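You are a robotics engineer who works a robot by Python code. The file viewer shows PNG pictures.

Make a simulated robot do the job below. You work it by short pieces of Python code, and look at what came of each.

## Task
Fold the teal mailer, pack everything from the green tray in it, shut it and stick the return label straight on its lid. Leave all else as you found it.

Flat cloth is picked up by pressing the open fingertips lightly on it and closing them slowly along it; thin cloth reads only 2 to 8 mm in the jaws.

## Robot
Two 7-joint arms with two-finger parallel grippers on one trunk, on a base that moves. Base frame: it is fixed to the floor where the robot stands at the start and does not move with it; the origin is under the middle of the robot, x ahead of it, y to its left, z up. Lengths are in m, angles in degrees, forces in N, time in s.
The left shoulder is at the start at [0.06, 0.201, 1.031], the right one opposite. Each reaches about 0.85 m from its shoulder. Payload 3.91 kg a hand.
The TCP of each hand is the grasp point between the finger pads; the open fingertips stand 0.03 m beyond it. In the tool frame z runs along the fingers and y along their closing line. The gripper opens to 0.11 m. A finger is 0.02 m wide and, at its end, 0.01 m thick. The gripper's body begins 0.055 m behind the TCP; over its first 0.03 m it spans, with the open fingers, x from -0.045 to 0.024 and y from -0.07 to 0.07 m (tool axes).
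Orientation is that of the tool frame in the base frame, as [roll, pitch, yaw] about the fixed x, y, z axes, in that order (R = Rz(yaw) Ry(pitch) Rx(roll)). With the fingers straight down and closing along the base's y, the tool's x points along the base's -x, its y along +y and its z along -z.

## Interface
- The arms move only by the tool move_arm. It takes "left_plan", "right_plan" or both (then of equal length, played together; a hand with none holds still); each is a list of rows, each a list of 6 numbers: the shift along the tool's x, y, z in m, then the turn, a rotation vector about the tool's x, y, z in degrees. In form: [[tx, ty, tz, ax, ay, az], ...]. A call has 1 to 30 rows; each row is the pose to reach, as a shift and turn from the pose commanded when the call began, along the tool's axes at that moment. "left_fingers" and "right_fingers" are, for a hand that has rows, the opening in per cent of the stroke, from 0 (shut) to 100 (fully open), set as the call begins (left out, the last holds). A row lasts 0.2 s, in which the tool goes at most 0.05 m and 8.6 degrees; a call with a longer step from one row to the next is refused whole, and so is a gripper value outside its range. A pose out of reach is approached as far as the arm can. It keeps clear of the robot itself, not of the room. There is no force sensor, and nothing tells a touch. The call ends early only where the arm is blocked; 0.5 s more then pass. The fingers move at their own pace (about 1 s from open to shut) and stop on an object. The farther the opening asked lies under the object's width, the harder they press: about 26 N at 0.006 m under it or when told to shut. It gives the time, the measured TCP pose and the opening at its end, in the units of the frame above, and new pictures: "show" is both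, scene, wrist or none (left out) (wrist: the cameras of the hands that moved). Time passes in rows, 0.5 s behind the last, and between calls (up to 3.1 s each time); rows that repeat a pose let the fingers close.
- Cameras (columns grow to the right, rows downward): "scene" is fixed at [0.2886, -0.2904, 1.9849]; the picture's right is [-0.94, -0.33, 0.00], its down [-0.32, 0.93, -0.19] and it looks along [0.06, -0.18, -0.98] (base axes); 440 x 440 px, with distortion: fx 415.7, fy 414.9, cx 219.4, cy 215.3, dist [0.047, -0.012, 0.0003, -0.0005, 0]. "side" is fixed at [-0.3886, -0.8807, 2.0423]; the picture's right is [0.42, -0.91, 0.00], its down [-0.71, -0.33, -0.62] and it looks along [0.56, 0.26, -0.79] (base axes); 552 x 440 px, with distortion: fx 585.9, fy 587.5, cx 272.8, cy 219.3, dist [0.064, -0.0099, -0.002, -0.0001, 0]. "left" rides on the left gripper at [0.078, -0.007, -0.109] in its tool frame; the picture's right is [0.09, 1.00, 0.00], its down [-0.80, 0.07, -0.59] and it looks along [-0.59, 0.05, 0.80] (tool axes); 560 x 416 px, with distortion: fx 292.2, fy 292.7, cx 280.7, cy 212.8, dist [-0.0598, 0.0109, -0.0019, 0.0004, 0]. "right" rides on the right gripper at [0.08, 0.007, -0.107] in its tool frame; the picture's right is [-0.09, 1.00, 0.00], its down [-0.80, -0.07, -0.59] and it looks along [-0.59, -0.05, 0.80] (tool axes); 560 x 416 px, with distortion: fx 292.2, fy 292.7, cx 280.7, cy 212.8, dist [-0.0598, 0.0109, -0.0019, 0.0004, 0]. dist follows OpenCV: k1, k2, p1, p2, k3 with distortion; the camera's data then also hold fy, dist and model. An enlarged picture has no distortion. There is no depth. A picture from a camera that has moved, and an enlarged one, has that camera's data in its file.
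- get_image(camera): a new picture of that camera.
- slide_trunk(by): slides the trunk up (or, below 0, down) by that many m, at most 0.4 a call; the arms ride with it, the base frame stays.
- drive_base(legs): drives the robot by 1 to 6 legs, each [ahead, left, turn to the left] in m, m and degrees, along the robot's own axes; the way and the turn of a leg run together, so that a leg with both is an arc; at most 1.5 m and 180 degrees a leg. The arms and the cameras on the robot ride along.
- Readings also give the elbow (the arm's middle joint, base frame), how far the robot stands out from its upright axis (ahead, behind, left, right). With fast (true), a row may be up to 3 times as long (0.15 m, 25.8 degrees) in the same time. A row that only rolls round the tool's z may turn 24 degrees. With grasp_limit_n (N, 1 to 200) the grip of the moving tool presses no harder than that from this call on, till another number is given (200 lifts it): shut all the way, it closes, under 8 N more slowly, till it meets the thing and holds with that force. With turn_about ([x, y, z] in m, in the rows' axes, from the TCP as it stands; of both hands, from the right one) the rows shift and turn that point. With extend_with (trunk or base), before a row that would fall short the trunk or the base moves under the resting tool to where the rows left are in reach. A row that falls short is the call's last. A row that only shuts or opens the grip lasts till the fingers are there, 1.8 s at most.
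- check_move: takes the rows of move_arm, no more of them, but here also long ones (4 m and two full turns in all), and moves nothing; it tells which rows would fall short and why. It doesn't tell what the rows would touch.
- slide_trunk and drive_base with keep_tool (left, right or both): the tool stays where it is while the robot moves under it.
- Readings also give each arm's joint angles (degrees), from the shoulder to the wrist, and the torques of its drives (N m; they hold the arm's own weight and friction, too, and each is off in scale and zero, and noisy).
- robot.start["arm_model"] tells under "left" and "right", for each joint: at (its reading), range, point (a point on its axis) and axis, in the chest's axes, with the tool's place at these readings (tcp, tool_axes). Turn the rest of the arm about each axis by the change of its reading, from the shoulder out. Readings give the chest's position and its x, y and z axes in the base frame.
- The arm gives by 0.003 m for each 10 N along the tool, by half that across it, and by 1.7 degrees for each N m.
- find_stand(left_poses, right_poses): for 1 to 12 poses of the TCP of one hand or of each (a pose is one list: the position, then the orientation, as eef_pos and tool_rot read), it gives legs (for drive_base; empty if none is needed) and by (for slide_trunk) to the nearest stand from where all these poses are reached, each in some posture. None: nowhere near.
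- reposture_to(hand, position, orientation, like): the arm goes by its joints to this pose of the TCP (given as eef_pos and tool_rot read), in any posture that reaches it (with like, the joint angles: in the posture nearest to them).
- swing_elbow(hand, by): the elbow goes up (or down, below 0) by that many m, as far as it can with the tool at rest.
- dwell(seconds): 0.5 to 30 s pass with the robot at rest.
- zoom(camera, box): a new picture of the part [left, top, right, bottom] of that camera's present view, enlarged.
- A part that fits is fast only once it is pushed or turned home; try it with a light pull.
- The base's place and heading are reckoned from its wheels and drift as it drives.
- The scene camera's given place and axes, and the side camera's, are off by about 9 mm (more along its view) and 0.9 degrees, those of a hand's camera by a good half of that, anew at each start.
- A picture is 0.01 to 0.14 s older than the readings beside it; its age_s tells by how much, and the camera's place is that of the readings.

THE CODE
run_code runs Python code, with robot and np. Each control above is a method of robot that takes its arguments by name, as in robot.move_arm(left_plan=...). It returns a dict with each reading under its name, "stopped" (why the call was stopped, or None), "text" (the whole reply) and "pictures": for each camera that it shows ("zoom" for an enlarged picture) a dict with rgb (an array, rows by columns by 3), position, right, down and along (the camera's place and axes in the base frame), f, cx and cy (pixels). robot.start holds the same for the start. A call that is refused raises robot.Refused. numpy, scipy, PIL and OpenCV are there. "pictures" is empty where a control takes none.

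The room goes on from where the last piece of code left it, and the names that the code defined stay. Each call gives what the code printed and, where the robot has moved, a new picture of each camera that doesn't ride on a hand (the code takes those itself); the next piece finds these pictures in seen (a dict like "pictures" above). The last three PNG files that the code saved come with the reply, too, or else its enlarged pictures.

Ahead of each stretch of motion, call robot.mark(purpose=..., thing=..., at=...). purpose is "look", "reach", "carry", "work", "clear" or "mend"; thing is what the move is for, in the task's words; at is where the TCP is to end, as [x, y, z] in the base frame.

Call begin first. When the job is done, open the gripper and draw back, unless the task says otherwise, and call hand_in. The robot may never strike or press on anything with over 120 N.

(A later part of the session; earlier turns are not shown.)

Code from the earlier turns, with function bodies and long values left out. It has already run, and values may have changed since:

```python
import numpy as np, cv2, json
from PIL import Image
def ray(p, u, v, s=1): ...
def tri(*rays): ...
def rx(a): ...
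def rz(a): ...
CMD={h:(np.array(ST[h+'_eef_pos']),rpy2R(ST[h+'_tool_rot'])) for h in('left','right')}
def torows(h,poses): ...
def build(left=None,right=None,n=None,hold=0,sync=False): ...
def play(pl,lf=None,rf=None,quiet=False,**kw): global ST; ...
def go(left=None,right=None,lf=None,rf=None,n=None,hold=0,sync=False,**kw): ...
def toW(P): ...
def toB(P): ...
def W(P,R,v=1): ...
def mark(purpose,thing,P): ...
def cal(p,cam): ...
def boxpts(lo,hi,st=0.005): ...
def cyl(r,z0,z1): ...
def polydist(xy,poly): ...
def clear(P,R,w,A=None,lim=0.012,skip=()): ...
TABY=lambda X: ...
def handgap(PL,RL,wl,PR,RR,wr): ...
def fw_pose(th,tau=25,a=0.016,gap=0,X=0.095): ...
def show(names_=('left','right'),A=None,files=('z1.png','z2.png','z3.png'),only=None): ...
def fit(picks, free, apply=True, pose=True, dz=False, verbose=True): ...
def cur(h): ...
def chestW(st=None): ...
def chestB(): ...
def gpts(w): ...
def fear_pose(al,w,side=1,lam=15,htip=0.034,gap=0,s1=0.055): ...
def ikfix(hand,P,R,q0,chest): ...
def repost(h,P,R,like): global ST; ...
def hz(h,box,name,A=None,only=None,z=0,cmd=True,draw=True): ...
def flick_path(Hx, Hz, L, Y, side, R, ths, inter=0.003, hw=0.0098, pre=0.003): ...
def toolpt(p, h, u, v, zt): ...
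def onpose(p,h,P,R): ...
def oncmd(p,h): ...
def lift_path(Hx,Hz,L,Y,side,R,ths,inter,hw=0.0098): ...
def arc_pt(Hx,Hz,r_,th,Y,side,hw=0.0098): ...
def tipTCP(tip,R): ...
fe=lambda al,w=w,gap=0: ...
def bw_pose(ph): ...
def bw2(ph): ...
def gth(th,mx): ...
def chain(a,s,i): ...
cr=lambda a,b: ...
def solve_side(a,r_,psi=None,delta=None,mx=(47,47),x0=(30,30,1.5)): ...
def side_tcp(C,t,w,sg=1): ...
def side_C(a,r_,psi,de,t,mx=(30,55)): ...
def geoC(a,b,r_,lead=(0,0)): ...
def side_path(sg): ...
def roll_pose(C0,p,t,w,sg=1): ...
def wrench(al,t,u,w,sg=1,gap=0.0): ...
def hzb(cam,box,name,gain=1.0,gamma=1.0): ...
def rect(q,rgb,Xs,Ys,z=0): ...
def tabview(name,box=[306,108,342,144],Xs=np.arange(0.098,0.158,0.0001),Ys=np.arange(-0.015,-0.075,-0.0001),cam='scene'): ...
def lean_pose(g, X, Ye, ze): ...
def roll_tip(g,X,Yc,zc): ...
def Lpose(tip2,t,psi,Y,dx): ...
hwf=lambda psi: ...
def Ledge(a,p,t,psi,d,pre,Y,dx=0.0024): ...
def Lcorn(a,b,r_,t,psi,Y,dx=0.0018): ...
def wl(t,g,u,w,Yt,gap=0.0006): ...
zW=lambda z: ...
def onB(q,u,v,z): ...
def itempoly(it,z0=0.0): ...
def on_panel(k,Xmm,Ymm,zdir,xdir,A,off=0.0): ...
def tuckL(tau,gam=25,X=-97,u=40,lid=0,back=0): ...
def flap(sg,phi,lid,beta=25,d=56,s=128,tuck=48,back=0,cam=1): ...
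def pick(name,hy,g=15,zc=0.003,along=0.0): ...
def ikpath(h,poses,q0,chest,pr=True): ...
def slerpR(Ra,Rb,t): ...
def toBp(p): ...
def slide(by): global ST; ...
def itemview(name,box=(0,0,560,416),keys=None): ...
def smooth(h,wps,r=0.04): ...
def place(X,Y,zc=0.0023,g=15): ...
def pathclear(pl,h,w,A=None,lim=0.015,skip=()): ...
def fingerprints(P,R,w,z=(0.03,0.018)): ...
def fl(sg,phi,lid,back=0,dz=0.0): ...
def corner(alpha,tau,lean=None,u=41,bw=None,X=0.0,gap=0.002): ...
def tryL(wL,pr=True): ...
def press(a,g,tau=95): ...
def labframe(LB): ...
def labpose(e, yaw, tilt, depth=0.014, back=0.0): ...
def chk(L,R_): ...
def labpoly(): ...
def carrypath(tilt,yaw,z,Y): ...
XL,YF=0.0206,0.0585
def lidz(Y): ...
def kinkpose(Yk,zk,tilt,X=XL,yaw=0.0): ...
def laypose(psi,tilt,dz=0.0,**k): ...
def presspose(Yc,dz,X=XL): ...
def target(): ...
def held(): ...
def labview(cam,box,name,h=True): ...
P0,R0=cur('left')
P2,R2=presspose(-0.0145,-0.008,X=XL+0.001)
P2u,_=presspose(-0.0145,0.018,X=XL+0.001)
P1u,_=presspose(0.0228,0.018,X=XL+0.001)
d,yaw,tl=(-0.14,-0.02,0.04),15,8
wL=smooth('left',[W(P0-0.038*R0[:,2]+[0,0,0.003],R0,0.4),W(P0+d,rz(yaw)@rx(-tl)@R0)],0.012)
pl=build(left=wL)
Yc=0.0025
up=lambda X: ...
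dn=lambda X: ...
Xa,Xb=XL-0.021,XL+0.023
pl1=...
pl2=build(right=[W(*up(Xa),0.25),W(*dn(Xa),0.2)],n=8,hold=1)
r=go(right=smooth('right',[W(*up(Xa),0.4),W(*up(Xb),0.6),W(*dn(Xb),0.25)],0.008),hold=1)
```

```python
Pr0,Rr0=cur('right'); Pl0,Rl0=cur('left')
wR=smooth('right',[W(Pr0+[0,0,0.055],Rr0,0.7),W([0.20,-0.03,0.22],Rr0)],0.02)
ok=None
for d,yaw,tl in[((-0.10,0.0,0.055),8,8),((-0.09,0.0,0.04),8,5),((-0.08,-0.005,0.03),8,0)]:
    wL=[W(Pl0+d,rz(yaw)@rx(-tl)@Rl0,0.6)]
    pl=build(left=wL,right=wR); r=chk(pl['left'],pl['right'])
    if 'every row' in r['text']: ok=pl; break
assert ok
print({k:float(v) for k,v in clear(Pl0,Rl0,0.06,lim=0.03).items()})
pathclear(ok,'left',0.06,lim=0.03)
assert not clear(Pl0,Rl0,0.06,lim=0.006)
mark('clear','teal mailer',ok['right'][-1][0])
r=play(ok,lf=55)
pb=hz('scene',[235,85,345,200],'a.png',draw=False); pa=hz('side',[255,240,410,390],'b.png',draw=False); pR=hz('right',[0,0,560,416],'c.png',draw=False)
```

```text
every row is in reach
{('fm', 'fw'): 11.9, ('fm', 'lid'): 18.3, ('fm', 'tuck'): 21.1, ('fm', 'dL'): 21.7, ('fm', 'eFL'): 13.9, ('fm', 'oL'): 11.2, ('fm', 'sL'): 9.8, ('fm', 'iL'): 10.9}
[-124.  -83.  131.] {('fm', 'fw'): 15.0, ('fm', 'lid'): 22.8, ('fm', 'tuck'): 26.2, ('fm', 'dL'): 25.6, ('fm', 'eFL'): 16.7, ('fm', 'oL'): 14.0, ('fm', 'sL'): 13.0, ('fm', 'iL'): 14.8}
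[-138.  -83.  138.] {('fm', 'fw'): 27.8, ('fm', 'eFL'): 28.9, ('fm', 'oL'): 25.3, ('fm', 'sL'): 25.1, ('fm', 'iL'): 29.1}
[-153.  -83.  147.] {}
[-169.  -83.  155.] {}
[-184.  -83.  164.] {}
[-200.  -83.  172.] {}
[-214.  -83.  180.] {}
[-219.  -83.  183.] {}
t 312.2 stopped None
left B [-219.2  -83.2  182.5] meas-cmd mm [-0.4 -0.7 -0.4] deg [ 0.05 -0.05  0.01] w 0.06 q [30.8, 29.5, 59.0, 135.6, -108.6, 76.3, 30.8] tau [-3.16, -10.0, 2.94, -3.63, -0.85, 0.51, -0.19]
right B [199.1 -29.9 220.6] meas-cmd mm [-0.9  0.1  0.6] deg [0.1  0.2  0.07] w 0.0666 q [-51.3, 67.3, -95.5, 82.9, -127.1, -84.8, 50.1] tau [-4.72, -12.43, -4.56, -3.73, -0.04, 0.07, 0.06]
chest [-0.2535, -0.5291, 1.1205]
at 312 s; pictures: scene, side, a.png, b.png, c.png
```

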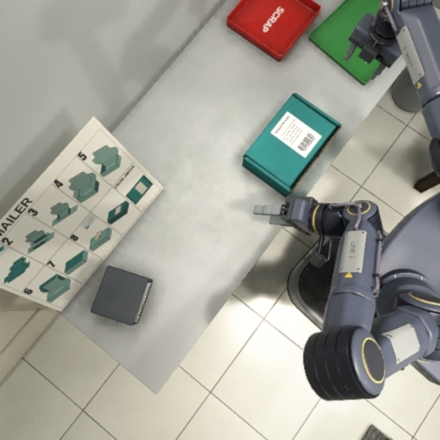

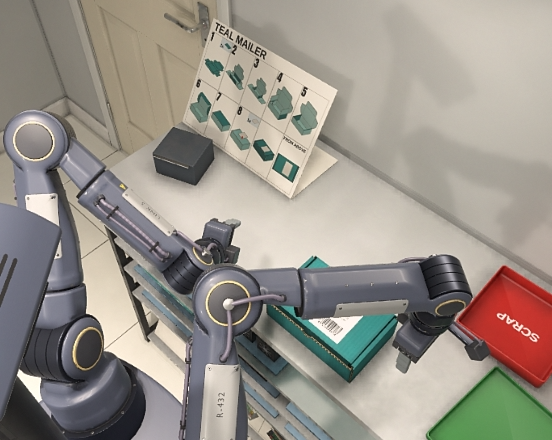

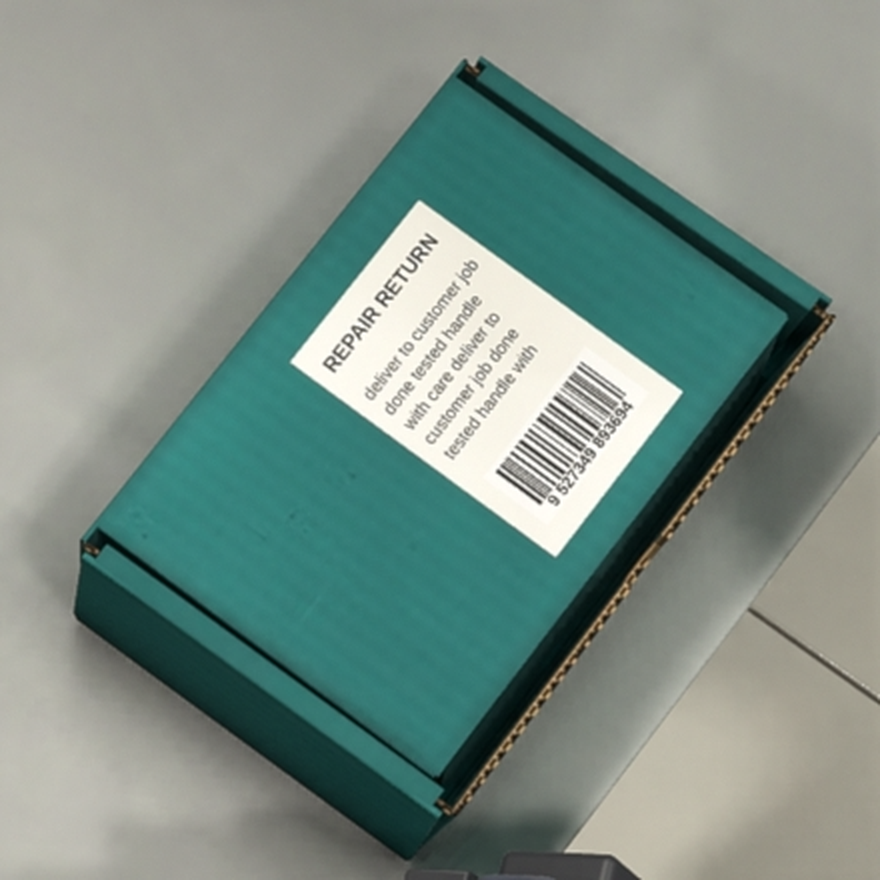

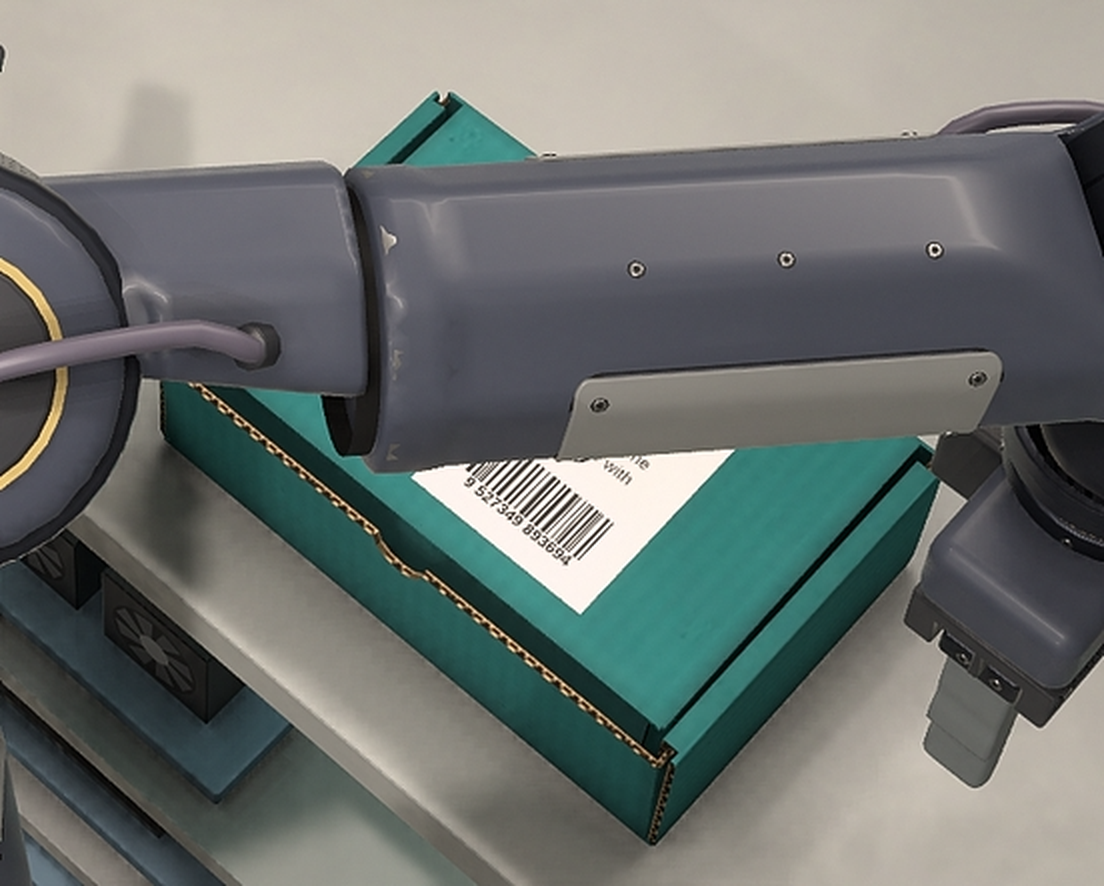

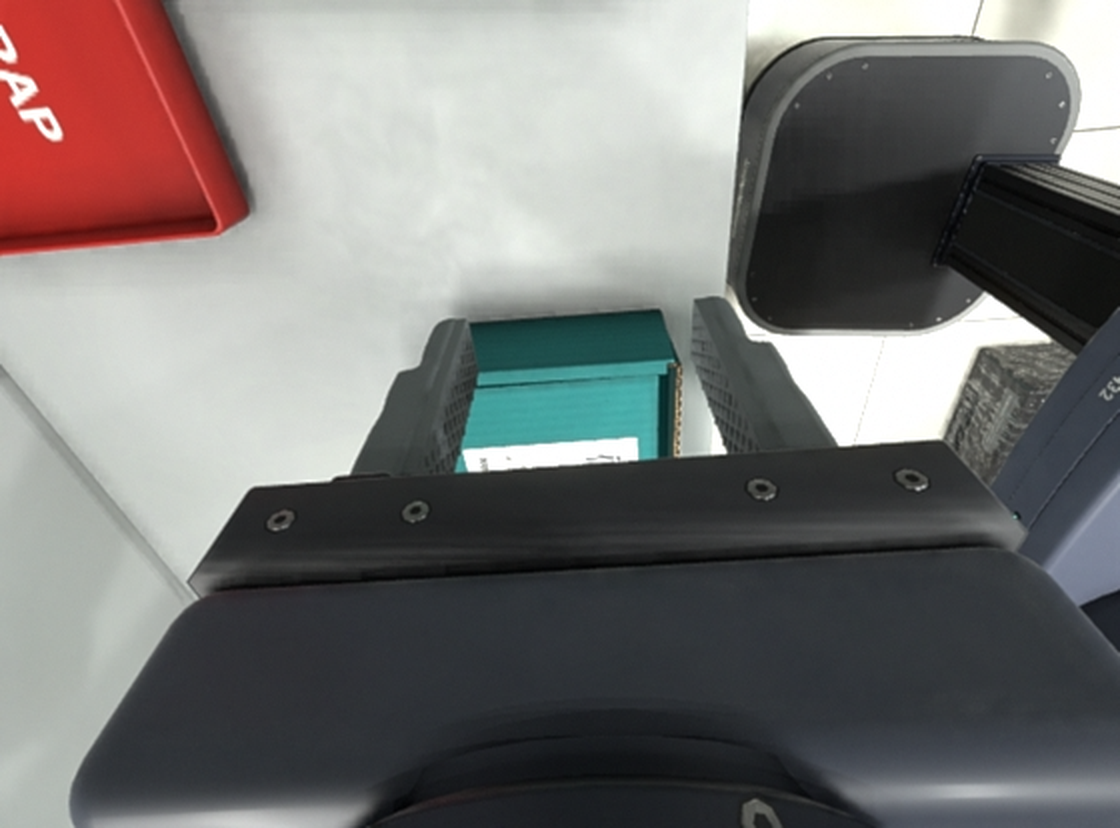

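```python
qb=cal(pb,'scene')
Lc=[onB(qb,u,v,lidz(y)-0.001) for (u,v),y in zip([(290,361),(418,200),(683,392),(556,557)],[0.06,0.06,-0.054,-0.054])]
Dc=[onB(qb,u,v,z) for (u,v),z in zip([(100,529),(463,76),(788,318),(440,778)],[0.0675,0.0675,0.062,0.062])]
an=lambda a,b:np.degrees(np.arctan2(*(b-a)[[1,0]]))
print('label',np.round(np.array(Lc)[:,:2]*1000,1).tolist()); print('lid',np.round(np.array(Dc)[:,:2]*1000,1).tolist())
print('label yaw',np.mean([an(Lc[0],Lc[1]),an(Lc[3],Lc[2]),an(Lc[3],Lc[0])-90,an(Lc[2],Lc[1])-90]).round(2),'lid yaw',np.mean([an(Dc[0],Dc[1]),an(Dc[3],Dc[2]),an(Dc[3],Dc[0])-90,an(Dc[2],Dc[1])-90]).round(2))
t=tri(ray(cal(pa,'side'),657,729,2),ray(qb,788,318,2)); print('lid front corner',np.round(1000*toB(t[0]),1))
for c,f in(('scene','a.png'),('side','b.png')):
    a=np.asarray(robot.start['pictures'][c]['rgb']).astype(np.uint8); b=np.asarray(robot.get_image(camera=c)['pictures'][c]['rgb']).astype(np.uint8)
    im=Image.fromarray(np.hstack([a,b])); im.resize((int(im.width*1.4),int(im.height*1.4)),Image.LANCZOS).save(f)
```

```text
label [[-16.9, 61.2], [58.9, 61.2], [59.1, -53.4], [-17.0, -53.4]]
lid [[-106.5, 76.4], [106.4, 76.1], [104.5, -66.7], [-105.0, -68.0]]
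label yaw 0.02 lid yaw 0.02
lid front corner [104.4 -67.   61.7]
at 312 s; pictures: a.png, b.png
```

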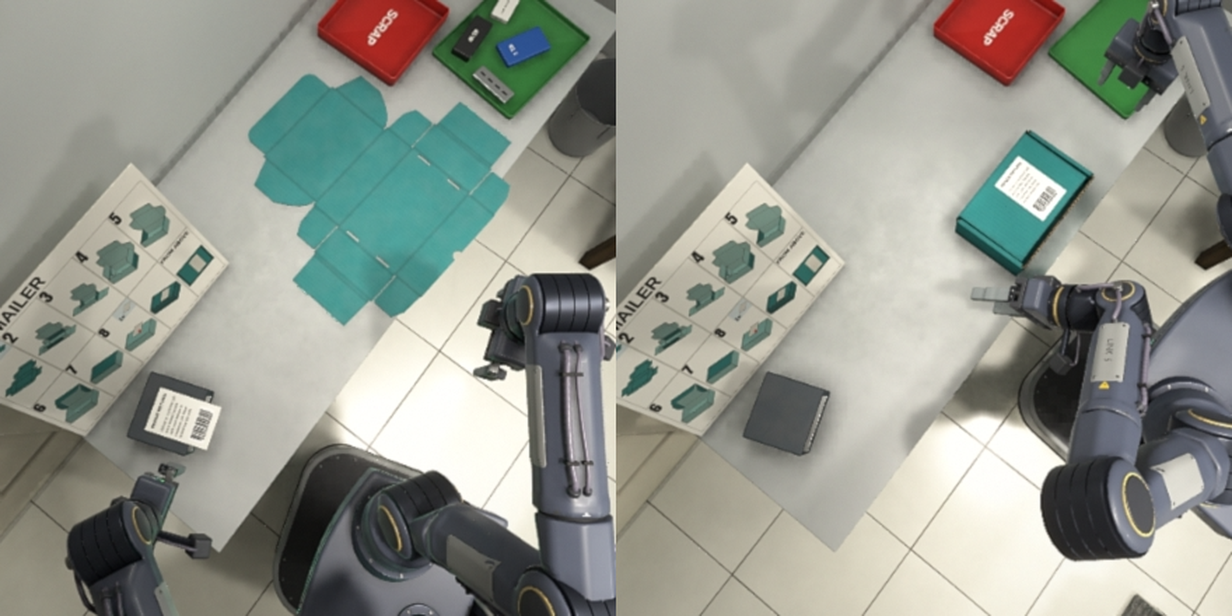

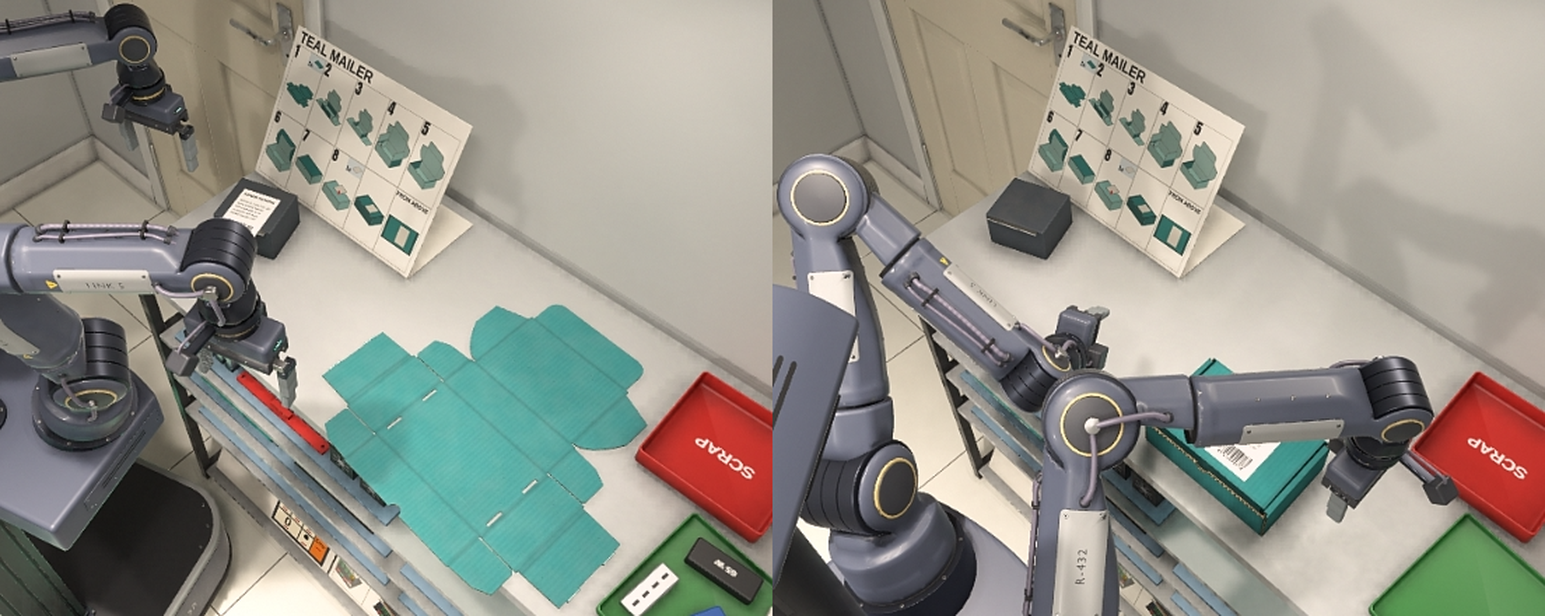

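Request:
hand_in()

```text
Handed in.
```

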